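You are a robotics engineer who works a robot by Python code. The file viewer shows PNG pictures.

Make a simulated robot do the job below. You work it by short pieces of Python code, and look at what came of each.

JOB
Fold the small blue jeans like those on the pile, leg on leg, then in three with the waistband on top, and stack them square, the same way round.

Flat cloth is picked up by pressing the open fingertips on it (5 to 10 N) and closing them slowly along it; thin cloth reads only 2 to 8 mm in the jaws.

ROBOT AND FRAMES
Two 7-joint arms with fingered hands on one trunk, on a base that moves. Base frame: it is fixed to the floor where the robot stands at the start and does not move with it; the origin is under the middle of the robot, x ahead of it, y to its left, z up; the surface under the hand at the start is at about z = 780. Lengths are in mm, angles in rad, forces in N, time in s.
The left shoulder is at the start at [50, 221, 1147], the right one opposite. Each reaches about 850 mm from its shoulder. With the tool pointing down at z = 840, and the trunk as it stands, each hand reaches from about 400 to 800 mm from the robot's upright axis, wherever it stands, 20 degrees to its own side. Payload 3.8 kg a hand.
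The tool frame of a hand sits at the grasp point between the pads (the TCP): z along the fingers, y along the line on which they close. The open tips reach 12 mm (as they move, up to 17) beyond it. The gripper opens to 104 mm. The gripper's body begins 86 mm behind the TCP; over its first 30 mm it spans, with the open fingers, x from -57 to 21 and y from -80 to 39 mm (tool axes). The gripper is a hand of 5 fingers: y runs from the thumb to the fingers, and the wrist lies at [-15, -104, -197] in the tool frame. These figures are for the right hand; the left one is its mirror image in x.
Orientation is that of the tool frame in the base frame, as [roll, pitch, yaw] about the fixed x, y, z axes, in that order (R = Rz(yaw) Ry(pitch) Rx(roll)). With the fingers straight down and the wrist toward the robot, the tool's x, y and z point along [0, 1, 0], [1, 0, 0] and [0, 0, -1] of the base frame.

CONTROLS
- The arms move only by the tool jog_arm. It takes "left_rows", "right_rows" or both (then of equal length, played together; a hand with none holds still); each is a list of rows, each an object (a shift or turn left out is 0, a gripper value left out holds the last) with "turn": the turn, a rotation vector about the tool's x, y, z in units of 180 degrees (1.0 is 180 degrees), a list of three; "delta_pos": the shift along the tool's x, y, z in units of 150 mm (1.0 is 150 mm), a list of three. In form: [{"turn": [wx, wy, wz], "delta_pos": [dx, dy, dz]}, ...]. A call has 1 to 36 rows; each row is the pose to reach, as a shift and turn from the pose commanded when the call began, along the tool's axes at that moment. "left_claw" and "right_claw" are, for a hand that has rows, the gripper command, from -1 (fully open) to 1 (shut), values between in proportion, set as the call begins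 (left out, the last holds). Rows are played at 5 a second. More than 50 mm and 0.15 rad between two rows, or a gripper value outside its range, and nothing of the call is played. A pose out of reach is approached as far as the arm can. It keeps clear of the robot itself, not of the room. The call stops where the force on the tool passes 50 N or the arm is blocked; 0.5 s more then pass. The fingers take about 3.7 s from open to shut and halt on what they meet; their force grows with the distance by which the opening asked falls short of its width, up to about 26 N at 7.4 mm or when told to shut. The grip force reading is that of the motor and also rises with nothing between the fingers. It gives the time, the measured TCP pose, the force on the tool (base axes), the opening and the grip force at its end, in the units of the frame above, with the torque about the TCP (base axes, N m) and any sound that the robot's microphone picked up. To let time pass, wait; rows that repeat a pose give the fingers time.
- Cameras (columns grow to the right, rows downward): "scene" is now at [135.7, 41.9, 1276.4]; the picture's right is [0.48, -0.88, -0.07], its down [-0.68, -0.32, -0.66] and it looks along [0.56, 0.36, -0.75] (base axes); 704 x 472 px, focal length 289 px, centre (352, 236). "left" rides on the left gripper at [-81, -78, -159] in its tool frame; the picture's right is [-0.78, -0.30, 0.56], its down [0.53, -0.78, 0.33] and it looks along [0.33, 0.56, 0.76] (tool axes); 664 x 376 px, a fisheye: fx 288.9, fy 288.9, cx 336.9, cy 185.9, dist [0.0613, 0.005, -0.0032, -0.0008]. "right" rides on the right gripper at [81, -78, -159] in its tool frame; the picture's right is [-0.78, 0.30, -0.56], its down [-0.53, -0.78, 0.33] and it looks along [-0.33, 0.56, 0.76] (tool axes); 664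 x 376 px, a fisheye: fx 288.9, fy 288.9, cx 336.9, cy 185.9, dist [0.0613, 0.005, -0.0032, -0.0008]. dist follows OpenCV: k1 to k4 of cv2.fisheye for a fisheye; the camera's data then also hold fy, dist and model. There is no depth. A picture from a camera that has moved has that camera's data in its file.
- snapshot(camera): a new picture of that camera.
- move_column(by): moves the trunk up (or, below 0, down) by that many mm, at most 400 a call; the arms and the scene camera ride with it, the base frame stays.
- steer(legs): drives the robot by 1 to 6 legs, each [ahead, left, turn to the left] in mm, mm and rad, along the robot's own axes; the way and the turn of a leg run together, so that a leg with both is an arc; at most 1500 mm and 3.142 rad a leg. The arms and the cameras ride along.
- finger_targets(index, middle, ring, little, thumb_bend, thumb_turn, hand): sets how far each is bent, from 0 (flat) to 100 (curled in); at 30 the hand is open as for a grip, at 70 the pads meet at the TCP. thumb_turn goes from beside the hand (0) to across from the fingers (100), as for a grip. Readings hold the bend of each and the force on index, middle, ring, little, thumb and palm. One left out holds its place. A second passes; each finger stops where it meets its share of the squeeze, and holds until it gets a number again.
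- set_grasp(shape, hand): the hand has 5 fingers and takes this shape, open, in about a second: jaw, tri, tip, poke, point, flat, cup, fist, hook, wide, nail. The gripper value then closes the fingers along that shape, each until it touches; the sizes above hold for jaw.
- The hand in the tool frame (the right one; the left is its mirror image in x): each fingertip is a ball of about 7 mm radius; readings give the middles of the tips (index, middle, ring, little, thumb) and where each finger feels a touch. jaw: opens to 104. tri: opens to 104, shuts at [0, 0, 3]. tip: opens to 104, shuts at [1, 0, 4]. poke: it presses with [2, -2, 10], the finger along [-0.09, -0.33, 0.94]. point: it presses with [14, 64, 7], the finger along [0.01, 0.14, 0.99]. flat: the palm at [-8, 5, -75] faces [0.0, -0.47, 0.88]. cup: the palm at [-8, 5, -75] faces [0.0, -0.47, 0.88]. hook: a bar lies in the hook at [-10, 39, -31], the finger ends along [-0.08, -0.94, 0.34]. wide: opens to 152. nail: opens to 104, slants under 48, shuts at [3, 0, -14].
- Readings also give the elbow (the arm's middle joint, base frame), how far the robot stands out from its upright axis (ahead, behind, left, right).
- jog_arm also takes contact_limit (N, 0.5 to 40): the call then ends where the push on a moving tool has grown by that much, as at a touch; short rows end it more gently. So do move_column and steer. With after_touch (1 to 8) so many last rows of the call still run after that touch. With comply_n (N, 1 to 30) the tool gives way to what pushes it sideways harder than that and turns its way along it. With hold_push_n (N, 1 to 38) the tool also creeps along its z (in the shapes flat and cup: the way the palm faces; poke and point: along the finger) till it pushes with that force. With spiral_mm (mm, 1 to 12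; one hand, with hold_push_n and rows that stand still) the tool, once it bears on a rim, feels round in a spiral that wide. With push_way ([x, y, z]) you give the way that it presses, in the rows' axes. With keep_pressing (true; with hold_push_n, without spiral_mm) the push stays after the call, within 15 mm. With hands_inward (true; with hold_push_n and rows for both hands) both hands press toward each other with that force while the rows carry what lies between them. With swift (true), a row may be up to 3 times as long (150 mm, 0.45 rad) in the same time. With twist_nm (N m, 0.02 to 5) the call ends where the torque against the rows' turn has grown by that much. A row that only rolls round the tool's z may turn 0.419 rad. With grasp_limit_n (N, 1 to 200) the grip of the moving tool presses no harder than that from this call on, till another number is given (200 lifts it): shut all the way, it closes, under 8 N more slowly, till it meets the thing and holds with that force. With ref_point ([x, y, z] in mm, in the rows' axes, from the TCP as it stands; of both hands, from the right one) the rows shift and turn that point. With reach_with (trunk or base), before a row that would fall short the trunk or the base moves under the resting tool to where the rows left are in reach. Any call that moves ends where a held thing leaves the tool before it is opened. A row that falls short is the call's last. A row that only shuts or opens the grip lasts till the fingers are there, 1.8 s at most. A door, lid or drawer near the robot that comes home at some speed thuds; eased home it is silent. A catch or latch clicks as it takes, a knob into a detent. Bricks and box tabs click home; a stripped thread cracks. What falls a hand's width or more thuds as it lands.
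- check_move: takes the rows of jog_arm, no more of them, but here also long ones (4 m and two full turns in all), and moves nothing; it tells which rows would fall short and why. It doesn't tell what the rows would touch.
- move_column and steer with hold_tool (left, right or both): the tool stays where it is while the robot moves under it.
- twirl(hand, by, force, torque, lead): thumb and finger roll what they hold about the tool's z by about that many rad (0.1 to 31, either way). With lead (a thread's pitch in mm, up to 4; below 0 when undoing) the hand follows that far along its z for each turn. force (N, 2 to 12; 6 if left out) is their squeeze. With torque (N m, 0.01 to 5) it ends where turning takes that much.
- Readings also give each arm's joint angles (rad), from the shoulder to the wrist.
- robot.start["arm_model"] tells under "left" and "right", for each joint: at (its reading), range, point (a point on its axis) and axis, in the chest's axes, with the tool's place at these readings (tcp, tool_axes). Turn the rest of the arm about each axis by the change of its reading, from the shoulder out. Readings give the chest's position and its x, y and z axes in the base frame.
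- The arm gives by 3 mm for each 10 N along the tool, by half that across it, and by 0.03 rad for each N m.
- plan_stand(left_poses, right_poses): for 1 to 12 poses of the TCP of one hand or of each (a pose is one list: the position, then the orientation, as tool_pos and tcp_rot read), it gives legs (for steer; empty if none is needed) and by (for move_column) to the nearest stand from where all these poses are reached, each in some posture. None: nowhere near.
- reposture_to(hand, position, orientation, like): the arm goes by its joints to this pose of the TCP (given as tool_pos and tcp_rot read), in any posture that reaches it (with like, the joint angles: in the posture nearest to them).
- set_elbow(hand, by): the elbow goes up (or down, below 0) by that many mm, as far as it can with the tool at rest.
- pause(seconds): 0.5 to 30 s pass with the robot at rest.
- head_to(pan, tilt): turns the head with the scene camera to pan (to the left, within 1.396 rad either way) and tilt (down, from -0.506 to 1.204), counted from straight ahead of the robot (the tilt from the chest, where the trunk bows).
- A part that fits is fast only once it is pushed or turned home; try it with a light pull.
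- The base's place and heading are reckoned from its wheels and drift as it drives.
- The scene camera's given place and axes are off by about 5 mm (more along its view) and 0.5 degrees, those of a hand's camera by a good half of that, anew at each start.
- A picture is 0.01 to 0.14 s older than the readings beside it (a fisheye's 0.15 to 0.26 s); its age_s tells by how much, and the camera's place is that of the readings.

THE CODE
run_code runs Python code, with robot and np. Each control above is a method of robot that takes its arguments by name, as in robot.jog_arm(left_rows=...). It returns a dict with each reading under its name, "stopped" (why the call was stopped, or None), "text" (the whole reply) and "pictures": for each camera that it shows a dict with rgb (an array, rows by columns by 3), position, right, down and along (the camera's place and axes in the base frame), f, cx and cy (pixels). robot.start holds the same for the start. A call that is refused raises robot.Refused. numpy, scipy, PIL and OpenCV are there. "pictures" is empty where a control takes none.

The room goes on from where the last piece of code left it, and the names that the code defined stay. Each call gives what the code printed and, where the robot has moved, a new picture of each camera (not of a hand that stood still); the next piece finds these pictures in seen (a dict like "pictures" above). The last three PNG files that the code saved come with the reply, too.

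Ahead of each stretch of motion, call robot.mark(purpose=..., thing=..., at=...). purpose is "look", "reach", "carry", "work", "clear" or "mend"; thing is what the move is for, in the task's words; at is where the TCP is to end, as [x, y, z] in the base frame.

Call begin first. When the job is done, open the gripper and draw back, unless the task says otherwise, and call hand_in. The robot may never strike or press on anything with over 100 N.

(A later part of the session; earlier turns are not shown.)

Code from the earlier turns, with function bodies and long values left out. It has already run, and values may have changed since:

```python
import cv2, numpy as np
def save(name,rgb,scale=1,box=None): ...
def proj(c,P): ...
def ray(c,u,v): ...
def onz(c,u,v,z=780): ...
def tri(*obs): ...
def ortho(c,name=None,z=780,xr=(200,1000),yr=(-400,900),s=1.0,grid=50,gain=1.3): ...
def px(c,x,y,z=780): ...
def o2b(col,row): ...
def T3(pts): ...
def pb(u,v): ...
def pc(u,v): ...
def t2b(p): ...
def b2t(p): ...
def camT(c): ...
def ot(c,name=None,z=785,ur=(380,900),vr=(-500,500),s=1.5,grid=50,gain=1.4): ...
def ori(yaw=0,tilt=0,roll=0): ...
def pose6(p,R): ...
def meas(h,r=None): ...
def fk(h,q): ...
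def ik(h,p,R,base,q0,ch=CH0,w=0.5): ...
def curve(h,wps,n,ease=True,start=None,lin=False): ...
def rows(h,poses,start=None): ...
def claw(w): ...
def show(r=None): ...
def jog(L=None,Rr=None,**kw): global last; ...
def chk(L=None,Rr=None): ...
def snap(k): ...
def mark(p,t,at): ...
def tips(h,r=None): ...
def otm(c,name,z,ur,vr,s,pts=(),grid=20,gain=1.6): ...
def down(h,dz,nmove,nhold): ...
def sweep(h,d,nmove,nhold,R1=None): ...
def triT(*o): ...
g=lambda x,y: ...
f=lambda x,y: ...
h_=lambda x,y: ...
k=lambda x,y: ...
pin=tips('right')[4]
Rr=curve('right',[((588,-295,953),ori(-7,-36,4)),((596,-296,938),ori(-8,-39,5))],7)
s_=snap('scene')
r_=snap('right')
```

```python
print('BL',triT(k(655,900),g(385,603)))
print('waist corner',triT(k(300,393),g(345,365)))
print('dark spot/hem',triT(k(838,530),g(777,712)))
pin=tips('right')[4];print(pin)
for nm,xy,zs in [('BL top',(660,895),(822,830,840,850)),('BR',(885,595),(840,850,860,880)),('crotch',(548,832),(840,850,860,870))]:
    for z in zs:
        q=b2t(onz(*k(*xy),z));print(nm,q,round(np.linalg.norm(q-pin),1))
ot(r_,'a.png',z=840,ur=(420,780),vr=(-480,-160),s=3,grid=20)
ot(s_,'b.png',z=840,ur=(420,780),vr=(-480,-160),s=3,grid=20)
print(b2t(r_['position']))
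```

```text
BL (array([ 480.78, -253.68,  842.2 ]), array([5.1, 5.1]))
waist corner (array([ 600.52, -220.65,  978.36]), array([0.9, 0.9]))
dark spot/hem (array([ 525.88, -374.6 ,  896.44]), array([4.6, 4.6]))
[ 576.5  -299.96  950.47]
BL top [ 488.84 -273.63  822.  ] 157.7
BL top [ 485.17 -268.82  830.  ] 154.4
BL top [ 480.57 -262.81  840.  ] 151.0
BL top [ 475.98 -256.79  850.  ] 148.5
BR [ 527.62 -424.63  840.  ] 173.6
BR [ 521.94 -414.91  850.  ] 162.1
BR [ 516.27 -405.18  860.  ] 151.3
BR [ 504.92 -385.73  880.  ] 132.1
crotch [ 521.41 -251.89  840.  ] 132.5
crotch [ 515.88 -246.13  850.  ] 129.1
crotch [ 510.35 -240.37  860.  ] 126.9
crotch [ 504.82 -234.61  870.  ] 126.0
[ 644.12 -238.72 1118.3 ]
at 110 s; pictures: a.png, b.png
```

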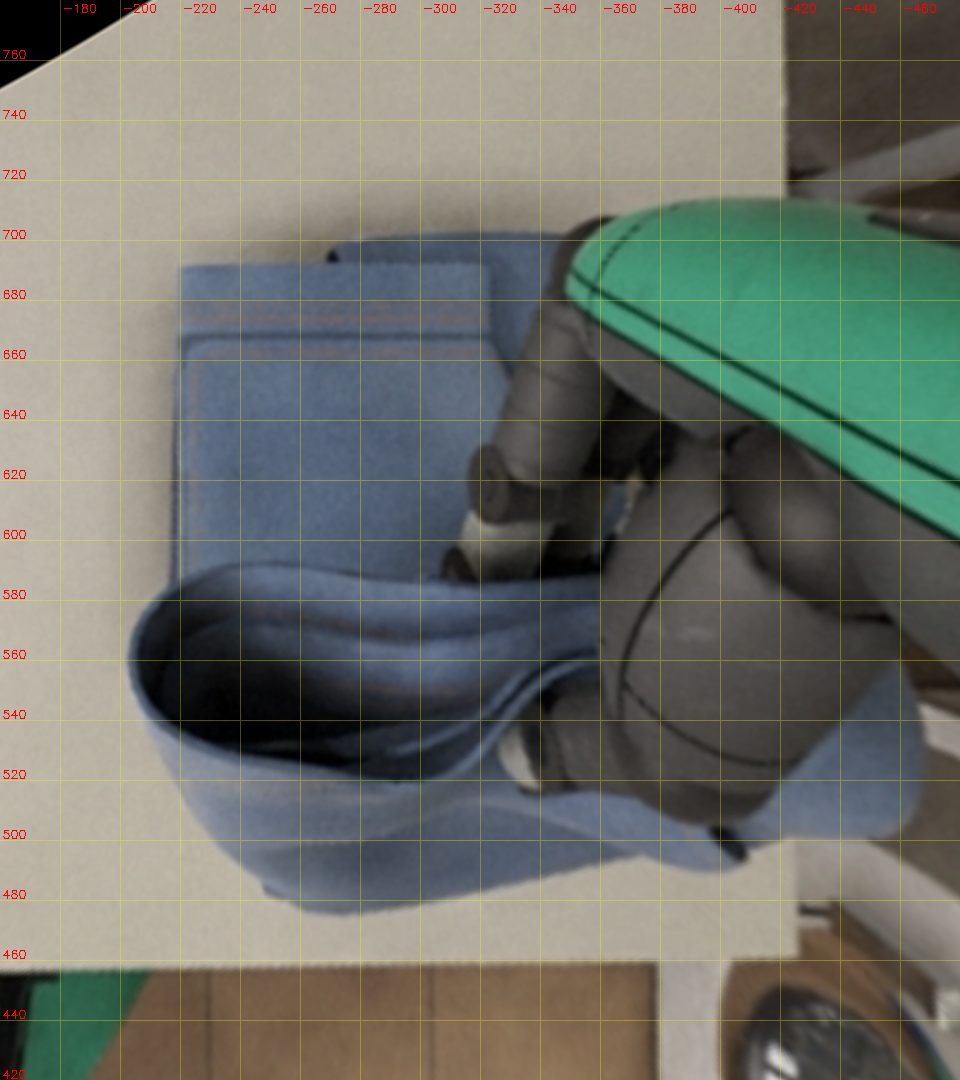

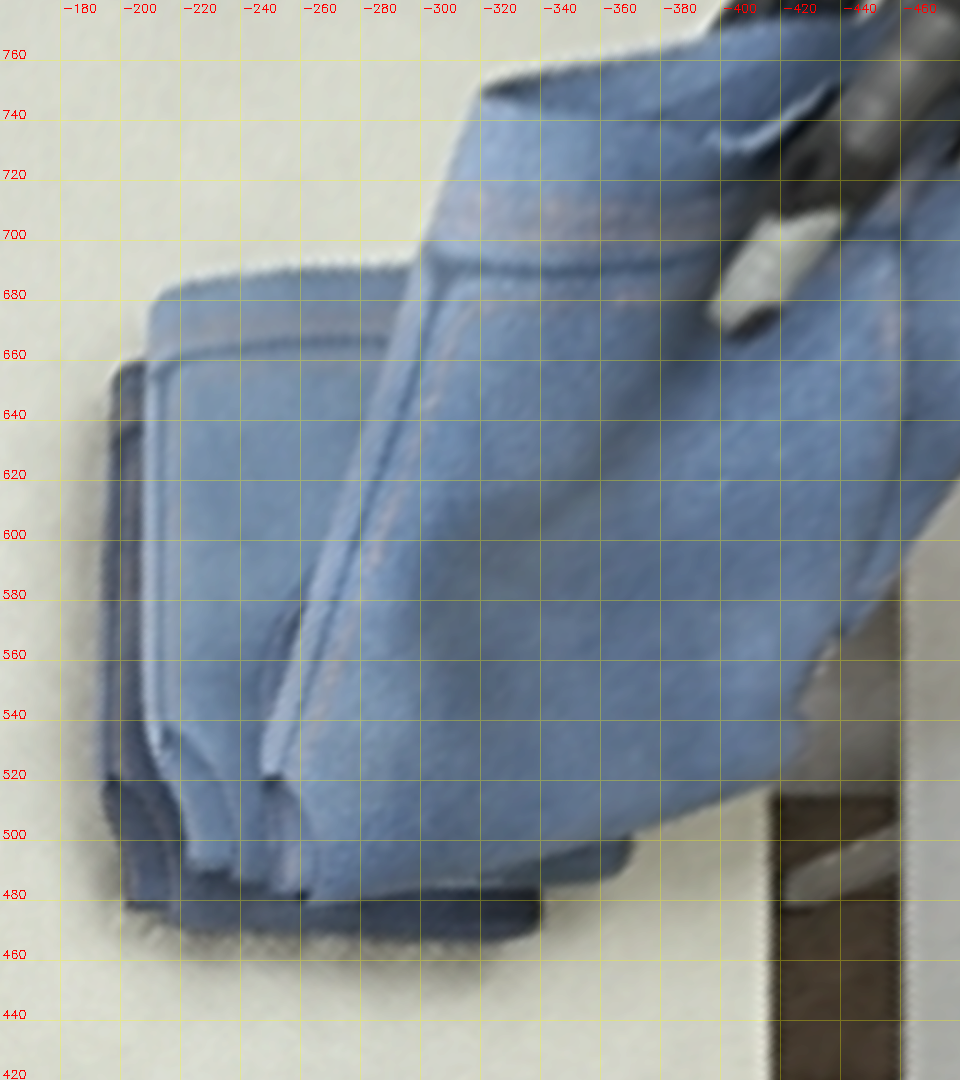

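```python
mark('mend','square the folded jeans over the pile',(590,-287,978))
Rr=curve('right',[((590,-294,968),ori(-10,-39,6)),((590,-287,978),ori(-13,-39,8))],7)
chk(None,Rr)
r=jog(None,Rr)
s_=snap('scene');r_=snap('right')
save('a.png',s_['rgb'],6,(250,110,470,310))
ot(r_,'b.png',z=850,ur=(420,780),vr=(-480,-160),s=3,grid=20)
ot(s_,'c.png',z=850,ur=(420,780),vr=(-480,-160),s=3,grid=20)
print(b2t(r_['position']),tips('right')[4])
```

```text
every row is in reach
right fingertips at the last pose, as now bent (base frame): [[648.0, -73.0, 977.0], [651.0, -91.0, 971.0], [653.0, -107.0, 974.0], [664.0, -122.0, 980.0], [632.0, -89.0, 989.0]]
t 112.0 stopped: None
left p [640.95 440.33 987.8 ] z [-0.   -0.01 -1.  ] y [ 0.5  -0.86  0.01] F [ 0.12 -0.25  0.  ] w 101.5 ff [0.1, 0.0, 0.0, 0.0, 0.0, 0.0] elbow [ 319.52  517.73 1016.  ] q [0.656, 0.955, 0.061, 1.616, 1.52, -1.761, -0.813]
right p [ 589.63 -286.58  978.1 ] z [-0.59  0.25 -0.77] y [ 0.78 -0.09 -0.62] F [-0.16 -0.16 -1.5 ] w 0.0 ff [0.0, 0.1, 0.0, 0.1, 0.0, 0.0] elbow [ 311.32 -438.19 1135.  ] q [1.485, 1.3, -1.176, 1.719, 1.667, -1.695, 0.648]
[ 639.76 -241.88 1161.2 ] [ 569.46 -290.27  988.32]
at 113 s; pictures: scene, right, a.png, b.png, c.png
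```

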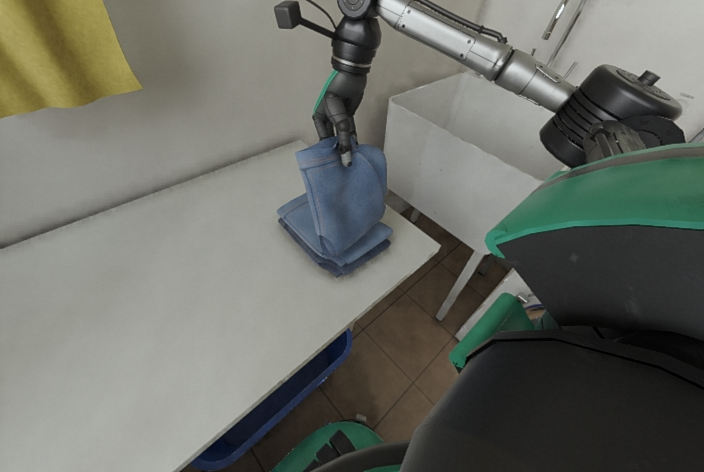

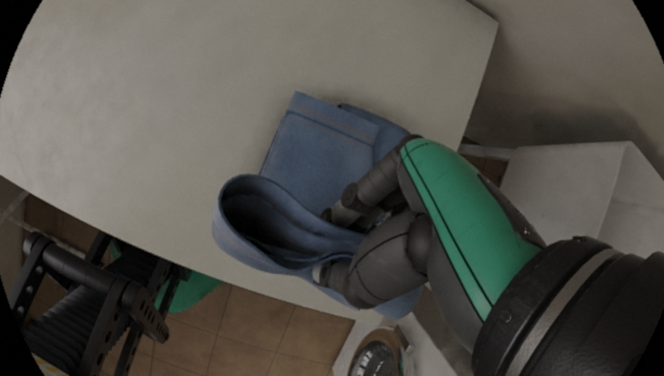

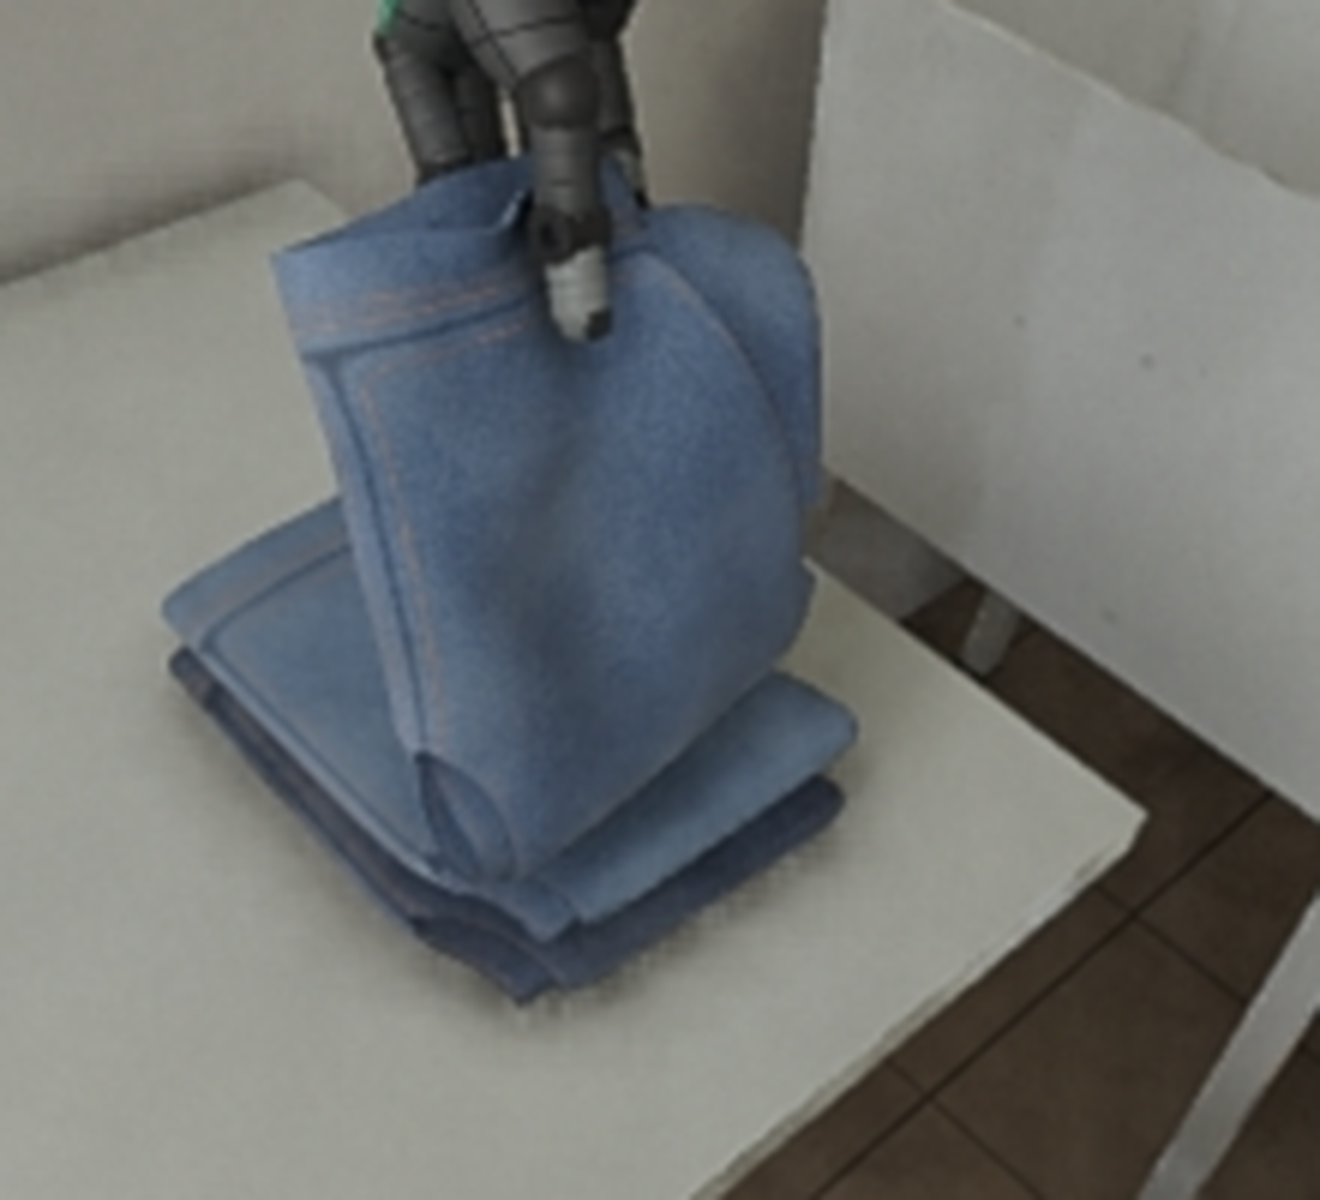

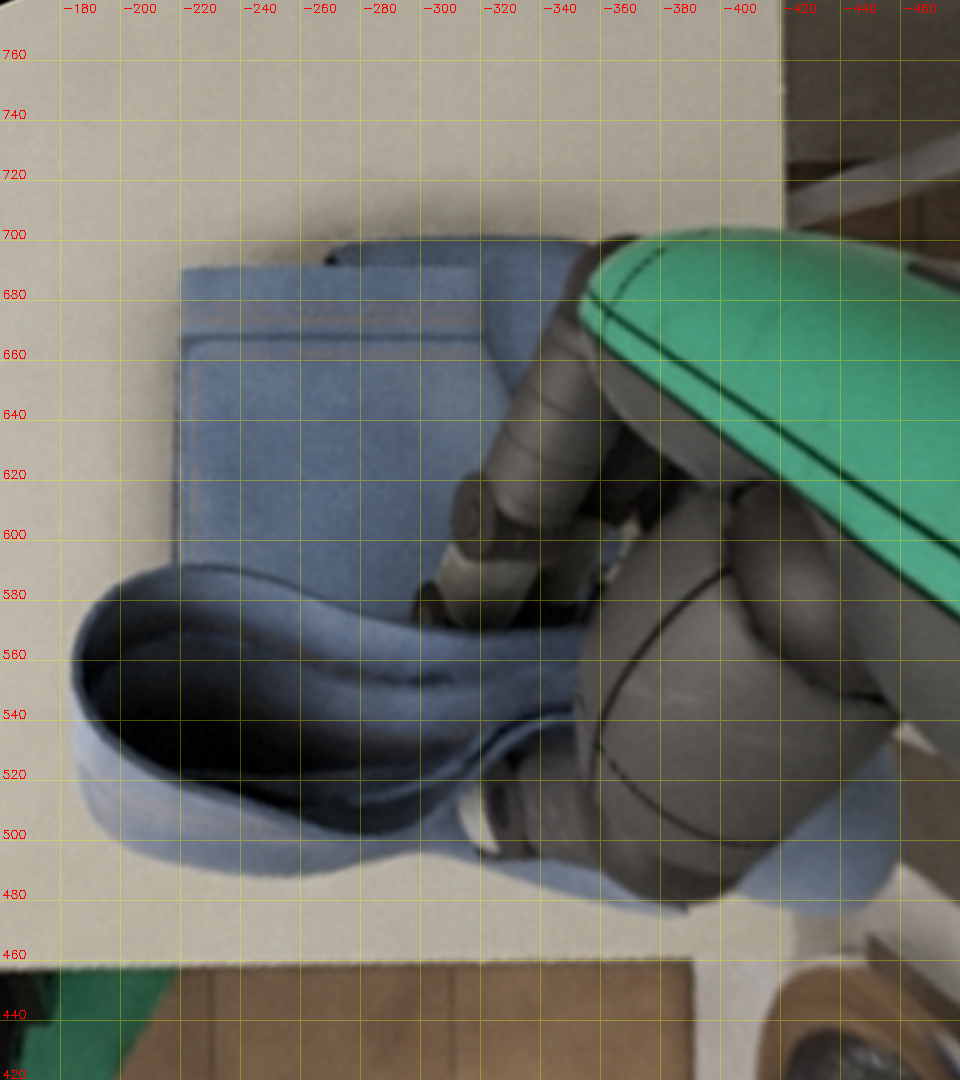

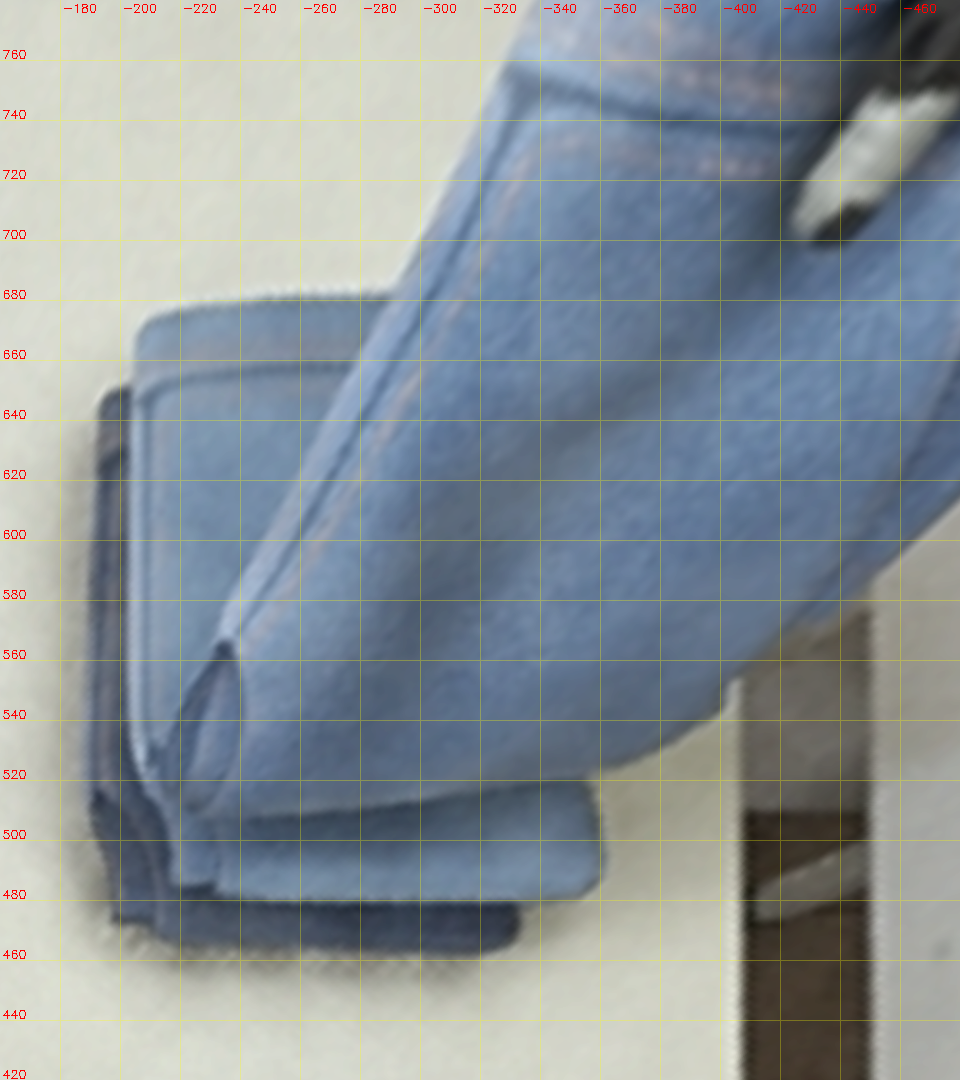

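```python
mark('carry','folded jeans',(622,-296,917))
Rr=curve('right',[((568,-292,974),ori(-14,-39,8)),((572,-293,957),ori(-14,-39,8)),((596,-294,940),ori(-14,-39,7)),((622,-296,917),ori(-14,-39,6))],13)
chk(None,Rr)
r=jog(None,Rr)
s_=snap('scene');r_=snap('right')
save('a.png',s_['rgb'],6,(250,110,470,310))
ot(r_,'b.png',z=840,ur=(420,780),vr=(-480,-160),s=3,grid=20)
ot(s_,'c.png',z=840,ur=(420,780),vr=(-480,-160),s=3,grid=20)
print(b2t(r_['position']),tips('right')[4])
```

```text
every row is in reach
right fingertips at the last pose, as now bent (base frame): [[682.0, -72.0, 915.0], [684.0, -89.0, 910.0], [687.0, -106.0, 914.0], [697.0, -121.0, 920.0], [665.0, -88.0, 928.0]]
t 115.9 stopped: None
left p [640.98 440.42 987.7 ] z [-0.   -0.01 -1.  ] y [ 0.5  -0.86  0.01] F [ 0.09 -0.03  0.  ] w 101.5 ff [0.0, 0.0, 0.1, 0.0, 0.0, 0.1] elbow [ 319.52  517.73 1016.  ] q [0.656, 0.955, 0.061, 1.616, 1.52, -1.761, -0.813]
right p [ 622.17 -296.21  916.7 ] z [-0.59  0.24 -0.77] y [ 0.77 -0.12 -0.63] F [ 0.    0.32 -0.5 ] w 0.0 ff [0.0, 0.0, 0.0, 0.0, 0.0, 0.0] elbow [ 336.52 -425.66 1116.1 ] q [1.4, 1.196, -1.216, 1.564, 1.569, -1.604, 0.59]
[ 675.75 -246.03 1097.8 ] [ 602.11 -299.27  927.33]
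at 116 s; pictures: scene, right, a.png, b.png, c.png
```

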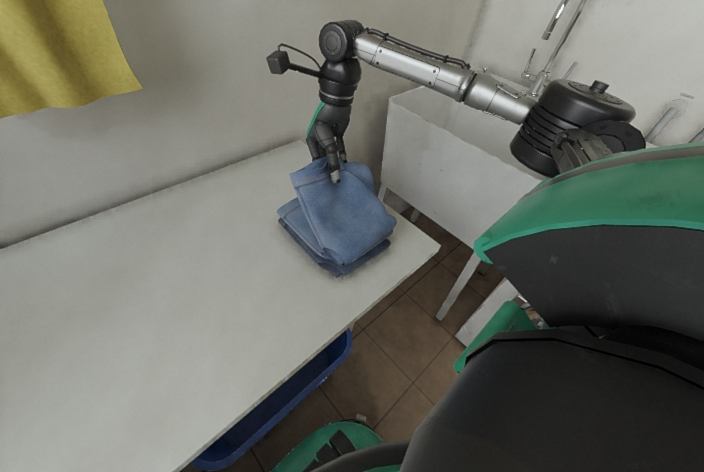

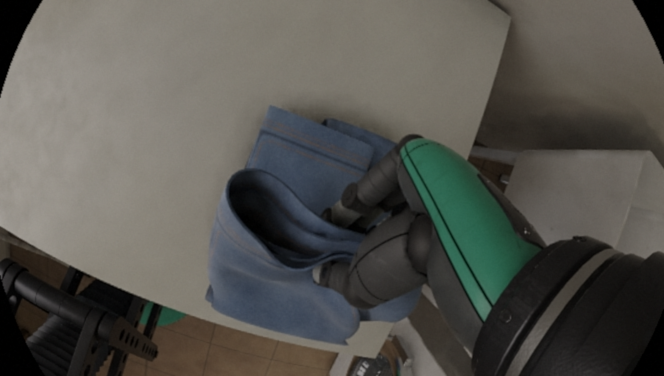

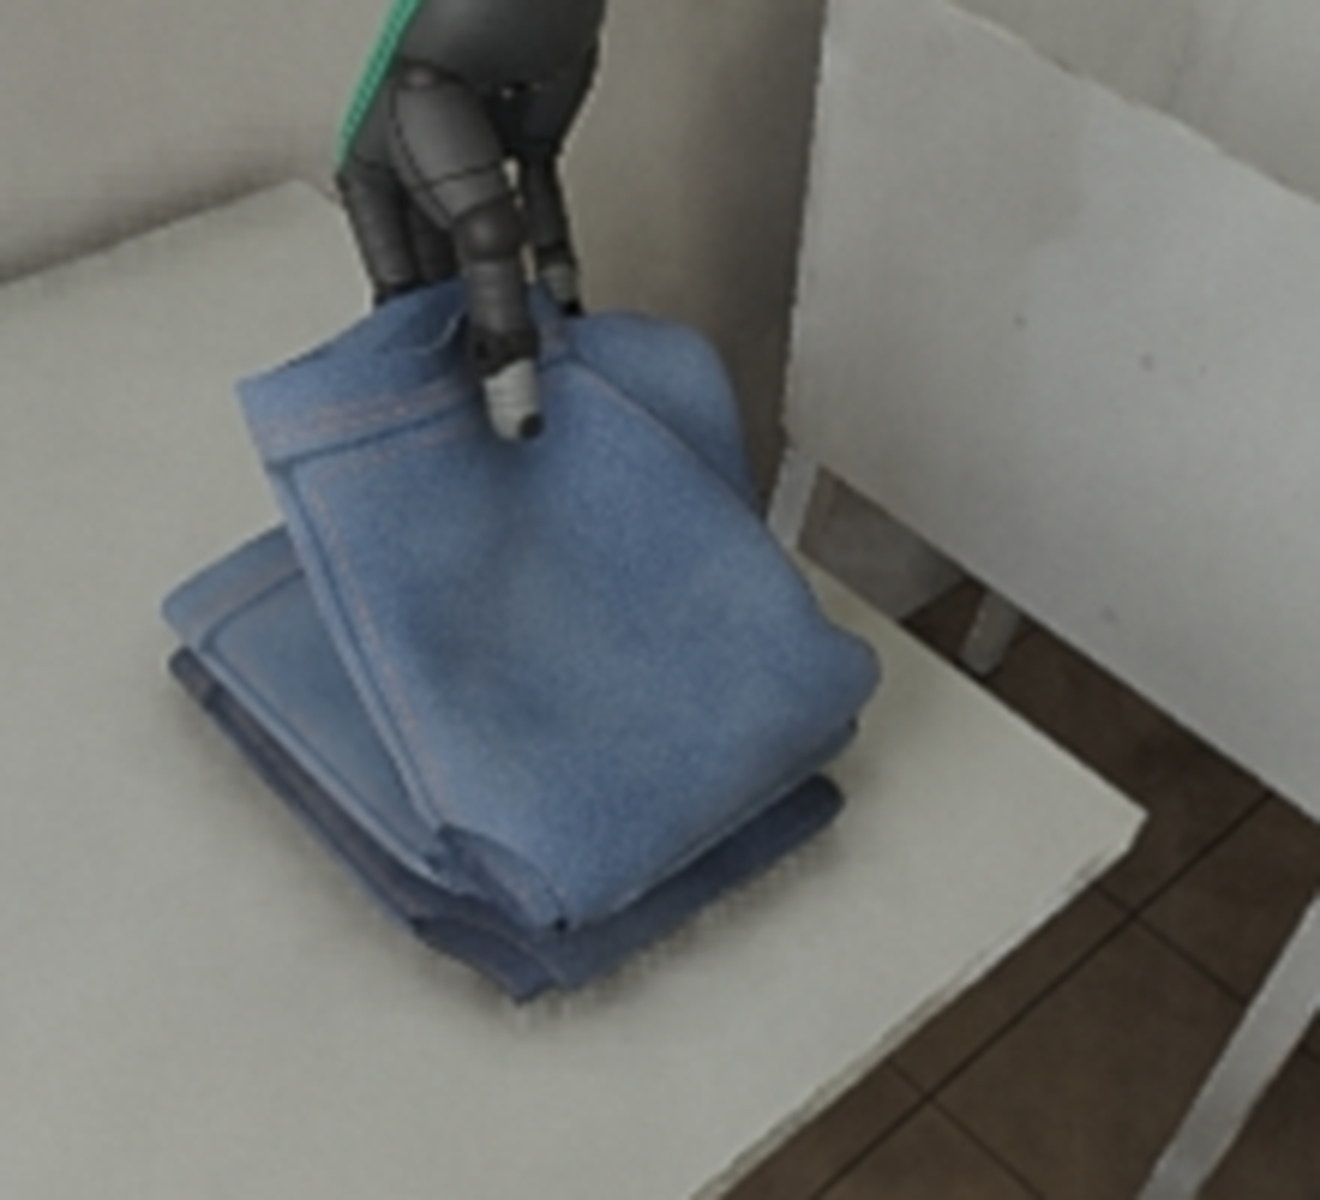

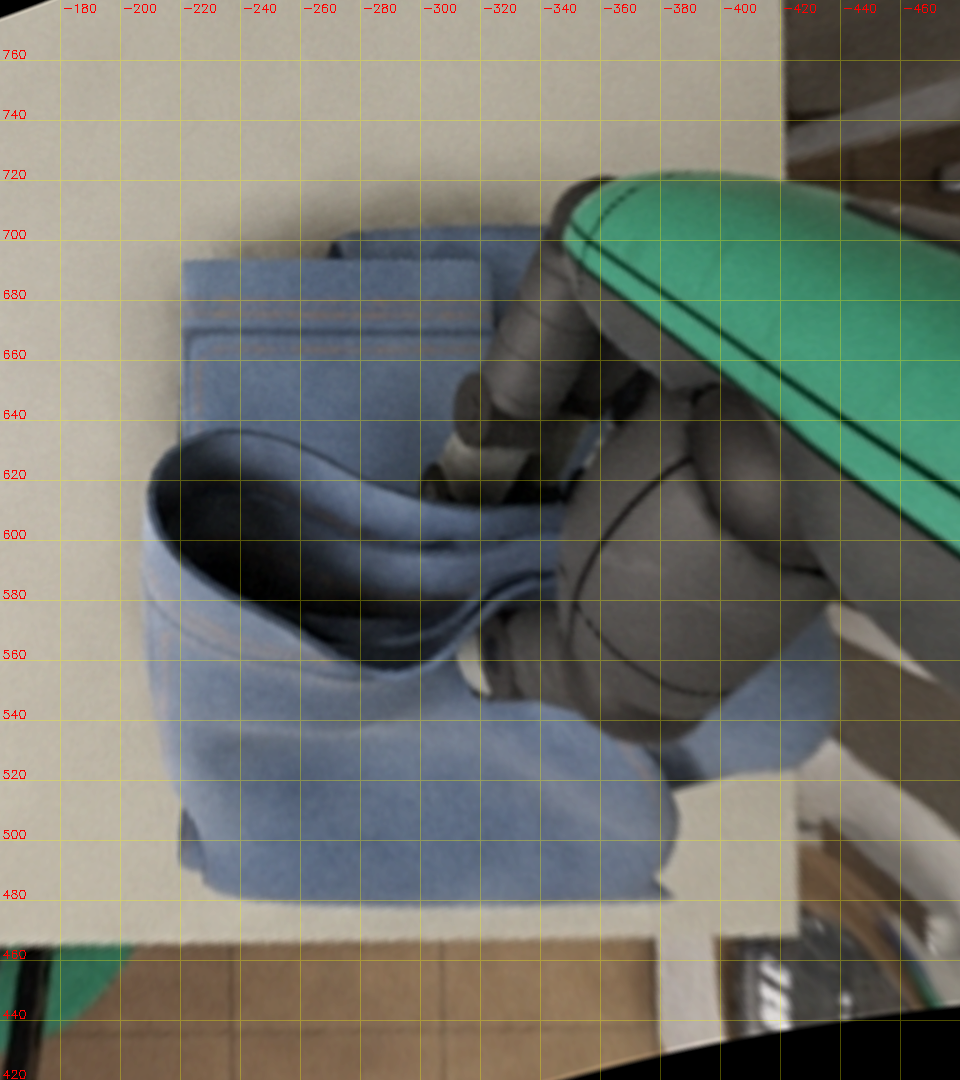

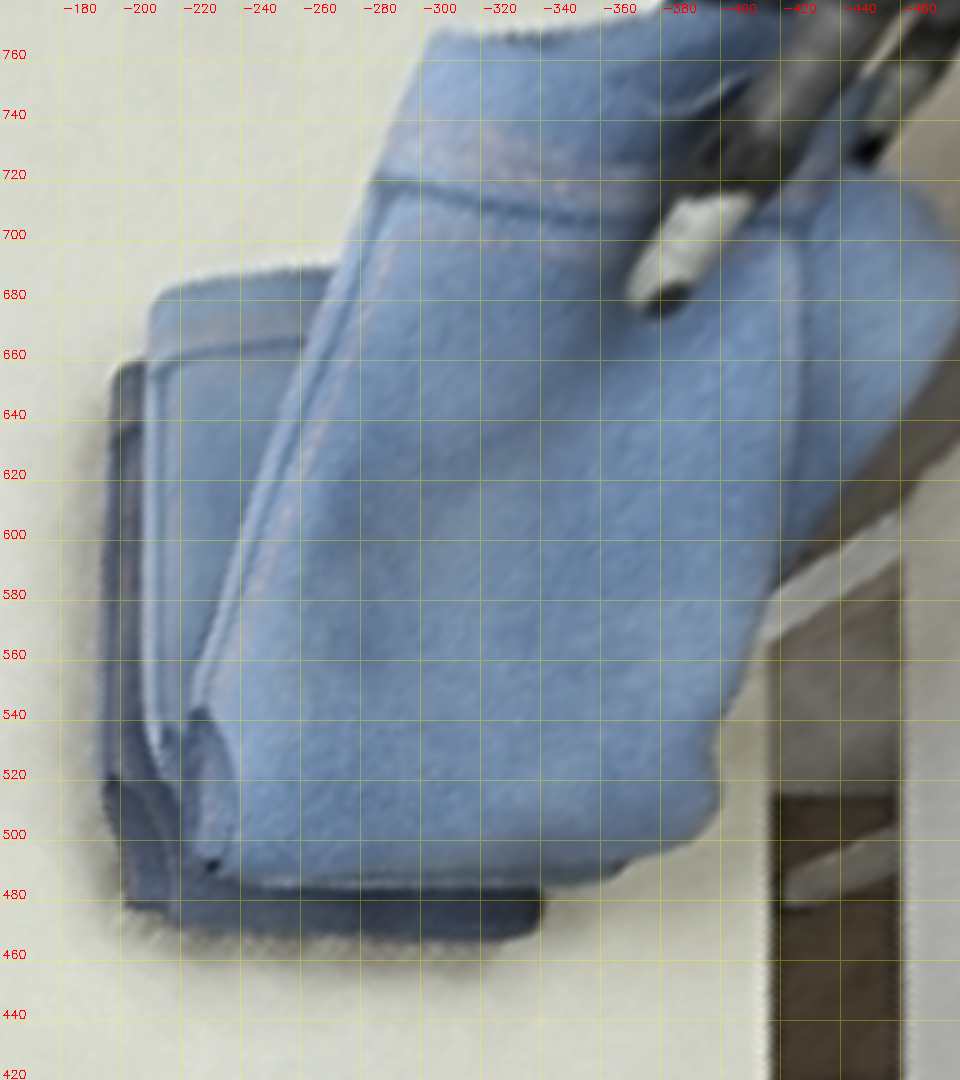

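```python
mark('carry','folded jeans',(659,-297,856))
Rr=curve('right',[((645,-297,886),ori(-12,-37,4)),((659,-297,856),ori(-10,-33,2))],8)
chk(None,Rr)
r=jog(None,Rr)
s_=snap('scene');r_=snap('right')
save('a.png',s_['rgb'],6,(250,110,470,310))
otm(r_,'b.png',845,(420,780),(-480,-160),3,tips('right'),gain=1.4)
ot(s_,'c.png',z=845,ur=(420,780),vr=(-480,-160),s=3,grid=20)
print(b2t(r_['position']),tips('right'))
```

```text
every row is in reach
right fingertips at the last pose, as now bent (base frame): [[717.0, -61.0, 854.0], [721.0, -79.0, 850.0], [724.0, -95.0, 855.0], [734.0, -108.0, 864.0], [700.0, -78.0, 866.0]]
t 118.2 stopped: None
left p [640.79 440.49 987.8 ] z [-0.   -0.01 -1.  ] y [ 0.5  -0.86  0.01] F [ 0.25 -0.19  0.1 ] w 101.5 ff [0.1, 0.0, 0.0, 0.0, 0.0, 0.1] elbow [ 319.52  517.73 1016.  ] q [0.658, 0.955, 0.061, 1.616, 1.52, -1.763, -0.812]
right p [ 659.32 -296.63  857.  ] z [-0.54  0.12 -0.84] y [ 0.83 -0.13 -0.55] F [0.7  0.18 2.3 ] w 0.0 ff [0.0, 0.1, 0.0, 0.1, 0.2, 0.1] elbow [ 359.49 -411.31 1101.1 ] q [1.372, 1.096, -1.306, 1.482, 1.41, -1.445, 0.538]
[ 693.16 -226.93 1035.8 ] [[ 658.31 -289.7   854.78]
 [ 657.5  -307.82  851.  ]
 [ 654.54 -323.82  856.64]
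 [ 660.48 -339.89  864.6 ]
 [ 638.63 -300.13  866.18]]
at 118 s; pictures: scene, right, a.png, b.png, c.png
```

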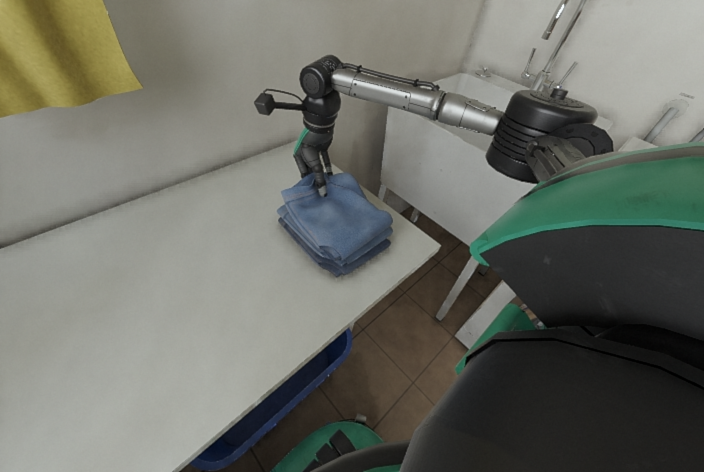

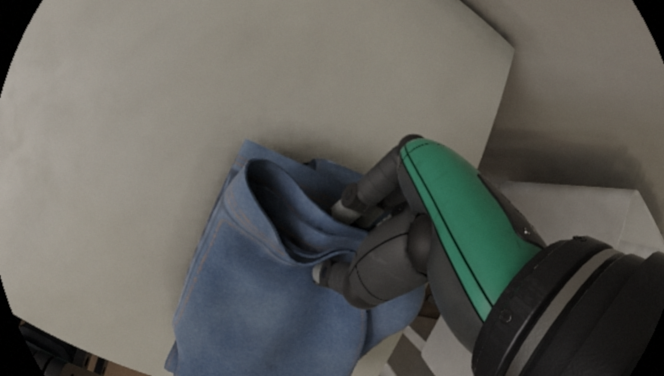

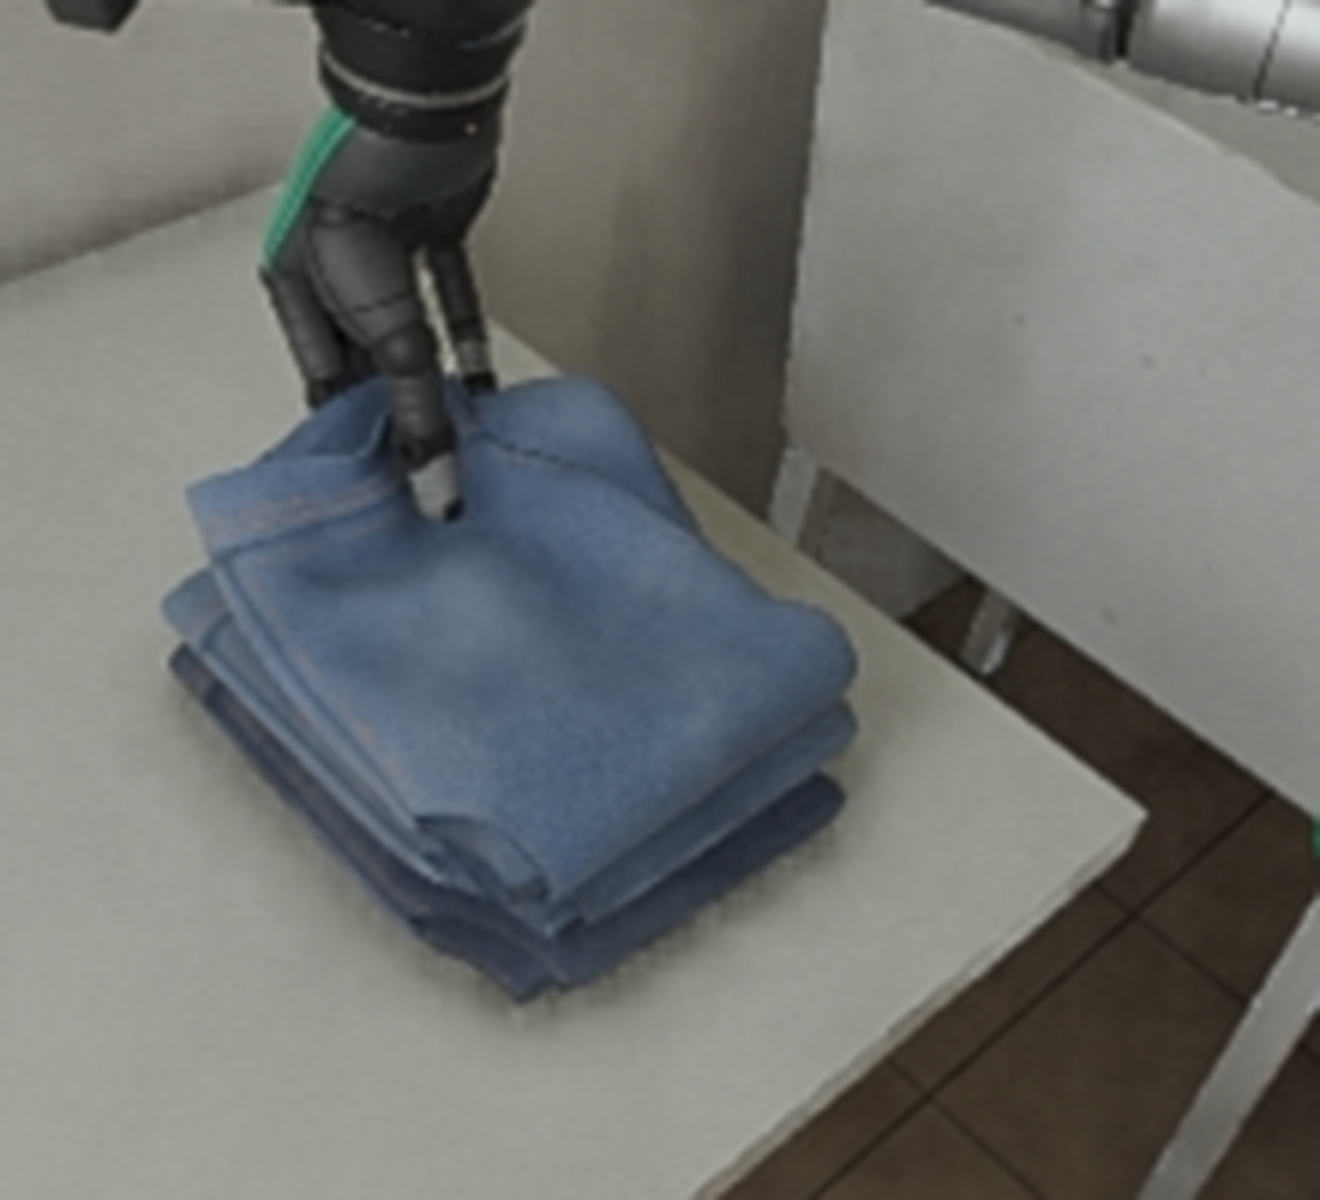

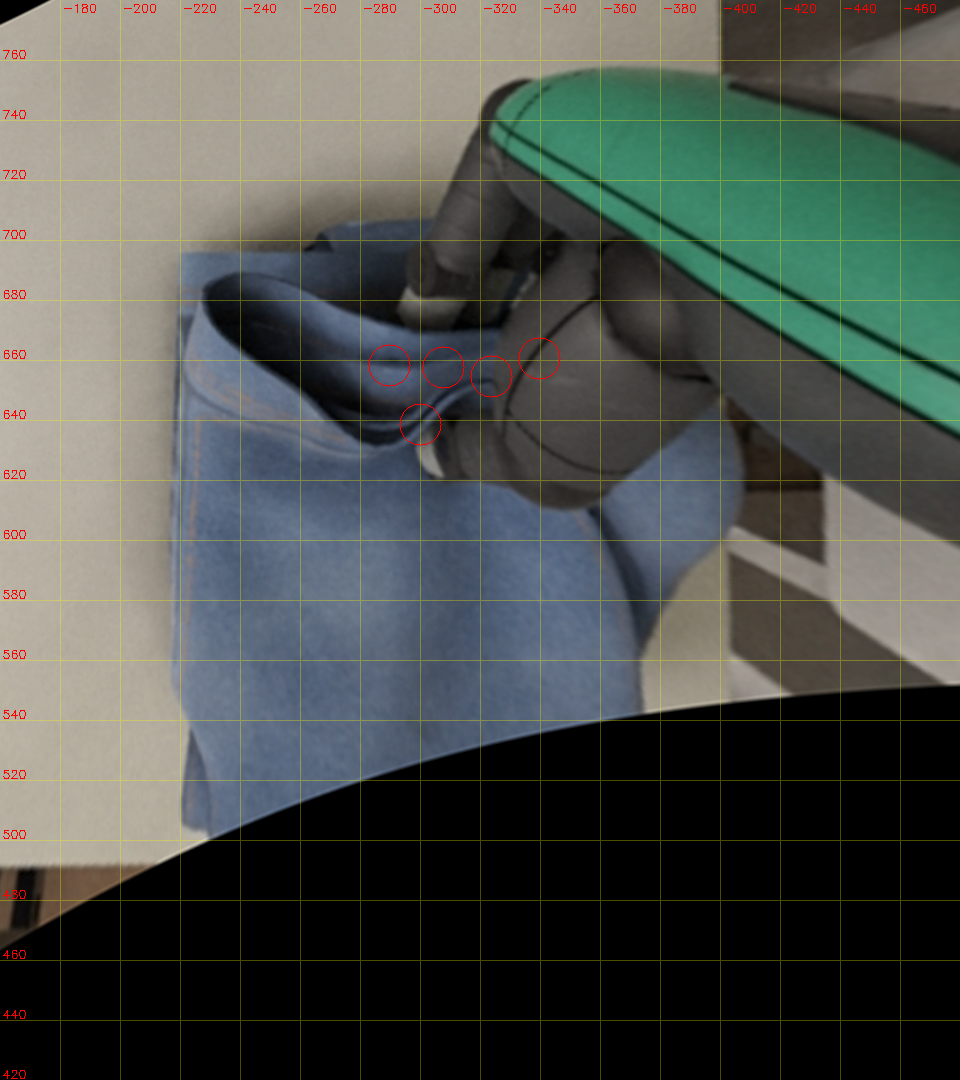

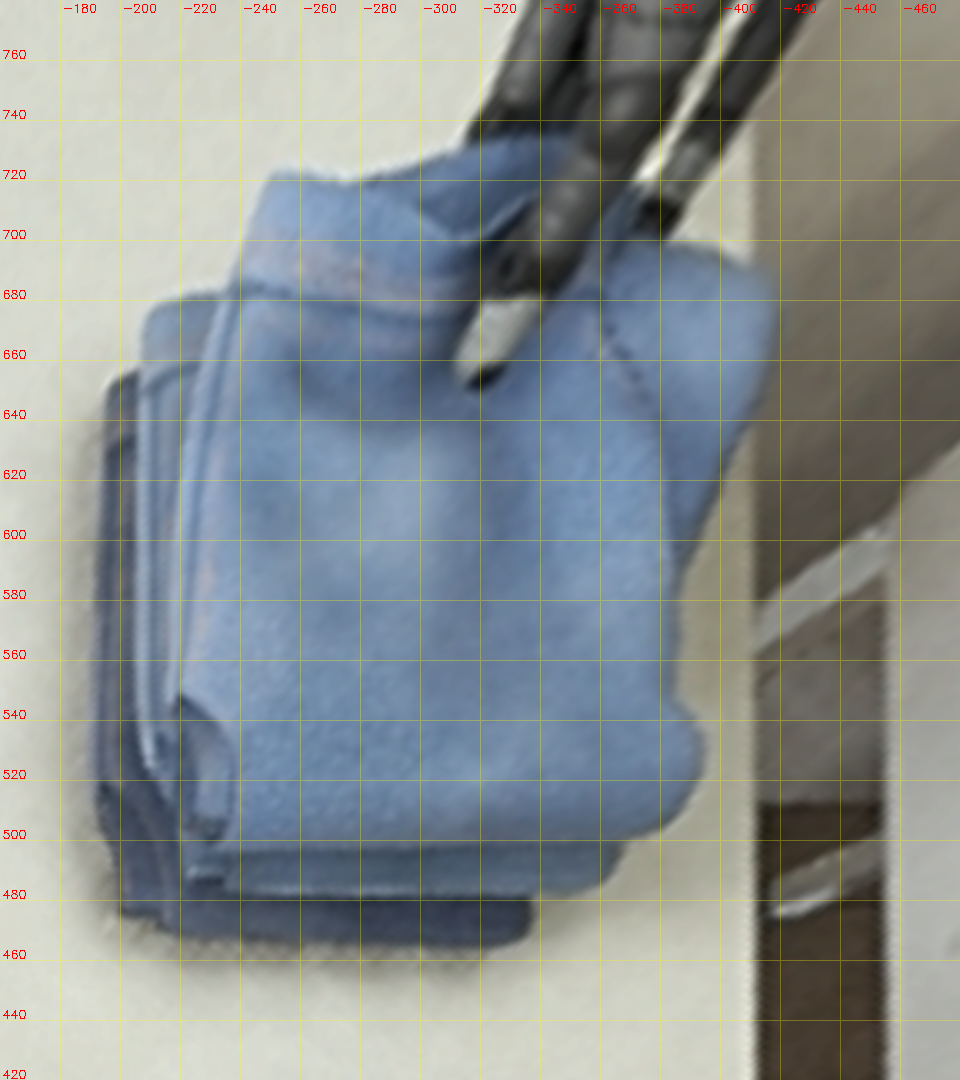

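```python
mark('clear','folded jeans on the pile',(692,-308,866))
th=np.array([636,-300,867.5]);Rr=[]
for i in range(20):
    t=(i+1)*0.2
    y=-min(58.5,max(22,8+14*t))
    a=min(1,t/2.4);tl=-33+28.5*(1-(1-a)**2)
    R=ori(-10+4*a,tl,2*(1-a))
    Rr.append((th-R@np.array([0,y,3.]),R))
for p,R in Rr[::3]: print(p, p+R@np.array([-11,0,4]))
chk(None,Rr)
r=jog(None,Rr,right_claw=-1)
s_=snap('scene');r_=snap('right')
save('a.png',s_['rgb'],6,(230,110,450,310))
save('b.png',r_['rgb'],3,(100,76,560,376))
print(tips('right'))
```

```text
[ 656.52 -303.24  859.66] [ 652.81 -313.65  855.79]
[ 657.67 -303.22  863.87] [ 654.86 -313.82  859.8 ]
[ 663.47 -303.68  865.93] [ 661.36 -314.43  861.82]
[ 671.88 -304.19  867.17] [ 670.24 -315.05  863.12]
[ 680.25 -304.65  867.01] [ 678.79 -315.56  863.02]
[ 688.58 -305.53  866.35] [ 687.12 -316.43  862.36]
[ 694.23 -306.12  865.9 ] [ 692.77 -317.03  861.91]
every row is in reach
right fingertips at the last pose, as now bent (base frame): [[754.0, -59.0, 862.0], [761.0, -76.0, 860.0], [762.0, -92.0, 865.0], [768.0, -106.0, 877.0], [734.0, -77.0, 864.0]]
t 122.3 stopped: None
left p [640.88 440.46 987.8 ] z [-0.   -0.01 -1.  ] y [ 0.5  -0.86  0.01] F [-0.13 -0.06 -0.1 ] w 101.5 ff [0.1, 0.0, 0.0, 0.0, 0.1, 0.1] elbow [ 319.52  517.73 1016.  ] q [0.658, 0.955, 0.061, 1.616, 1.52, -1.763, -0.812]
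right p [ 694.06 -306.91  865.  ] z [-0.07  0.01 -1.  ] y [ 0.99 -0.1  -0.07] F [-0.15  0.48  0.9 ] w 95.8 ff [0.0, 0.0, 0.0, 0.1, 0.0, 0.1] elbow [ 301.29 -438.78 1111.1 ] q [1.264, 1.316, -1.279, 1.815, 1.065, -0.997, 0.716]
[[ 753.23 -306.77  857.97]
 [ 751.71 -324.7   856.9 ]
 [ 749.69 -341.19  860.7 ]
 [ 747.53 -355.58  878.77]
 [ 639.38 -300.97  866.95]]
at 124 s; pictures: scene, right, a.png, b.png
```

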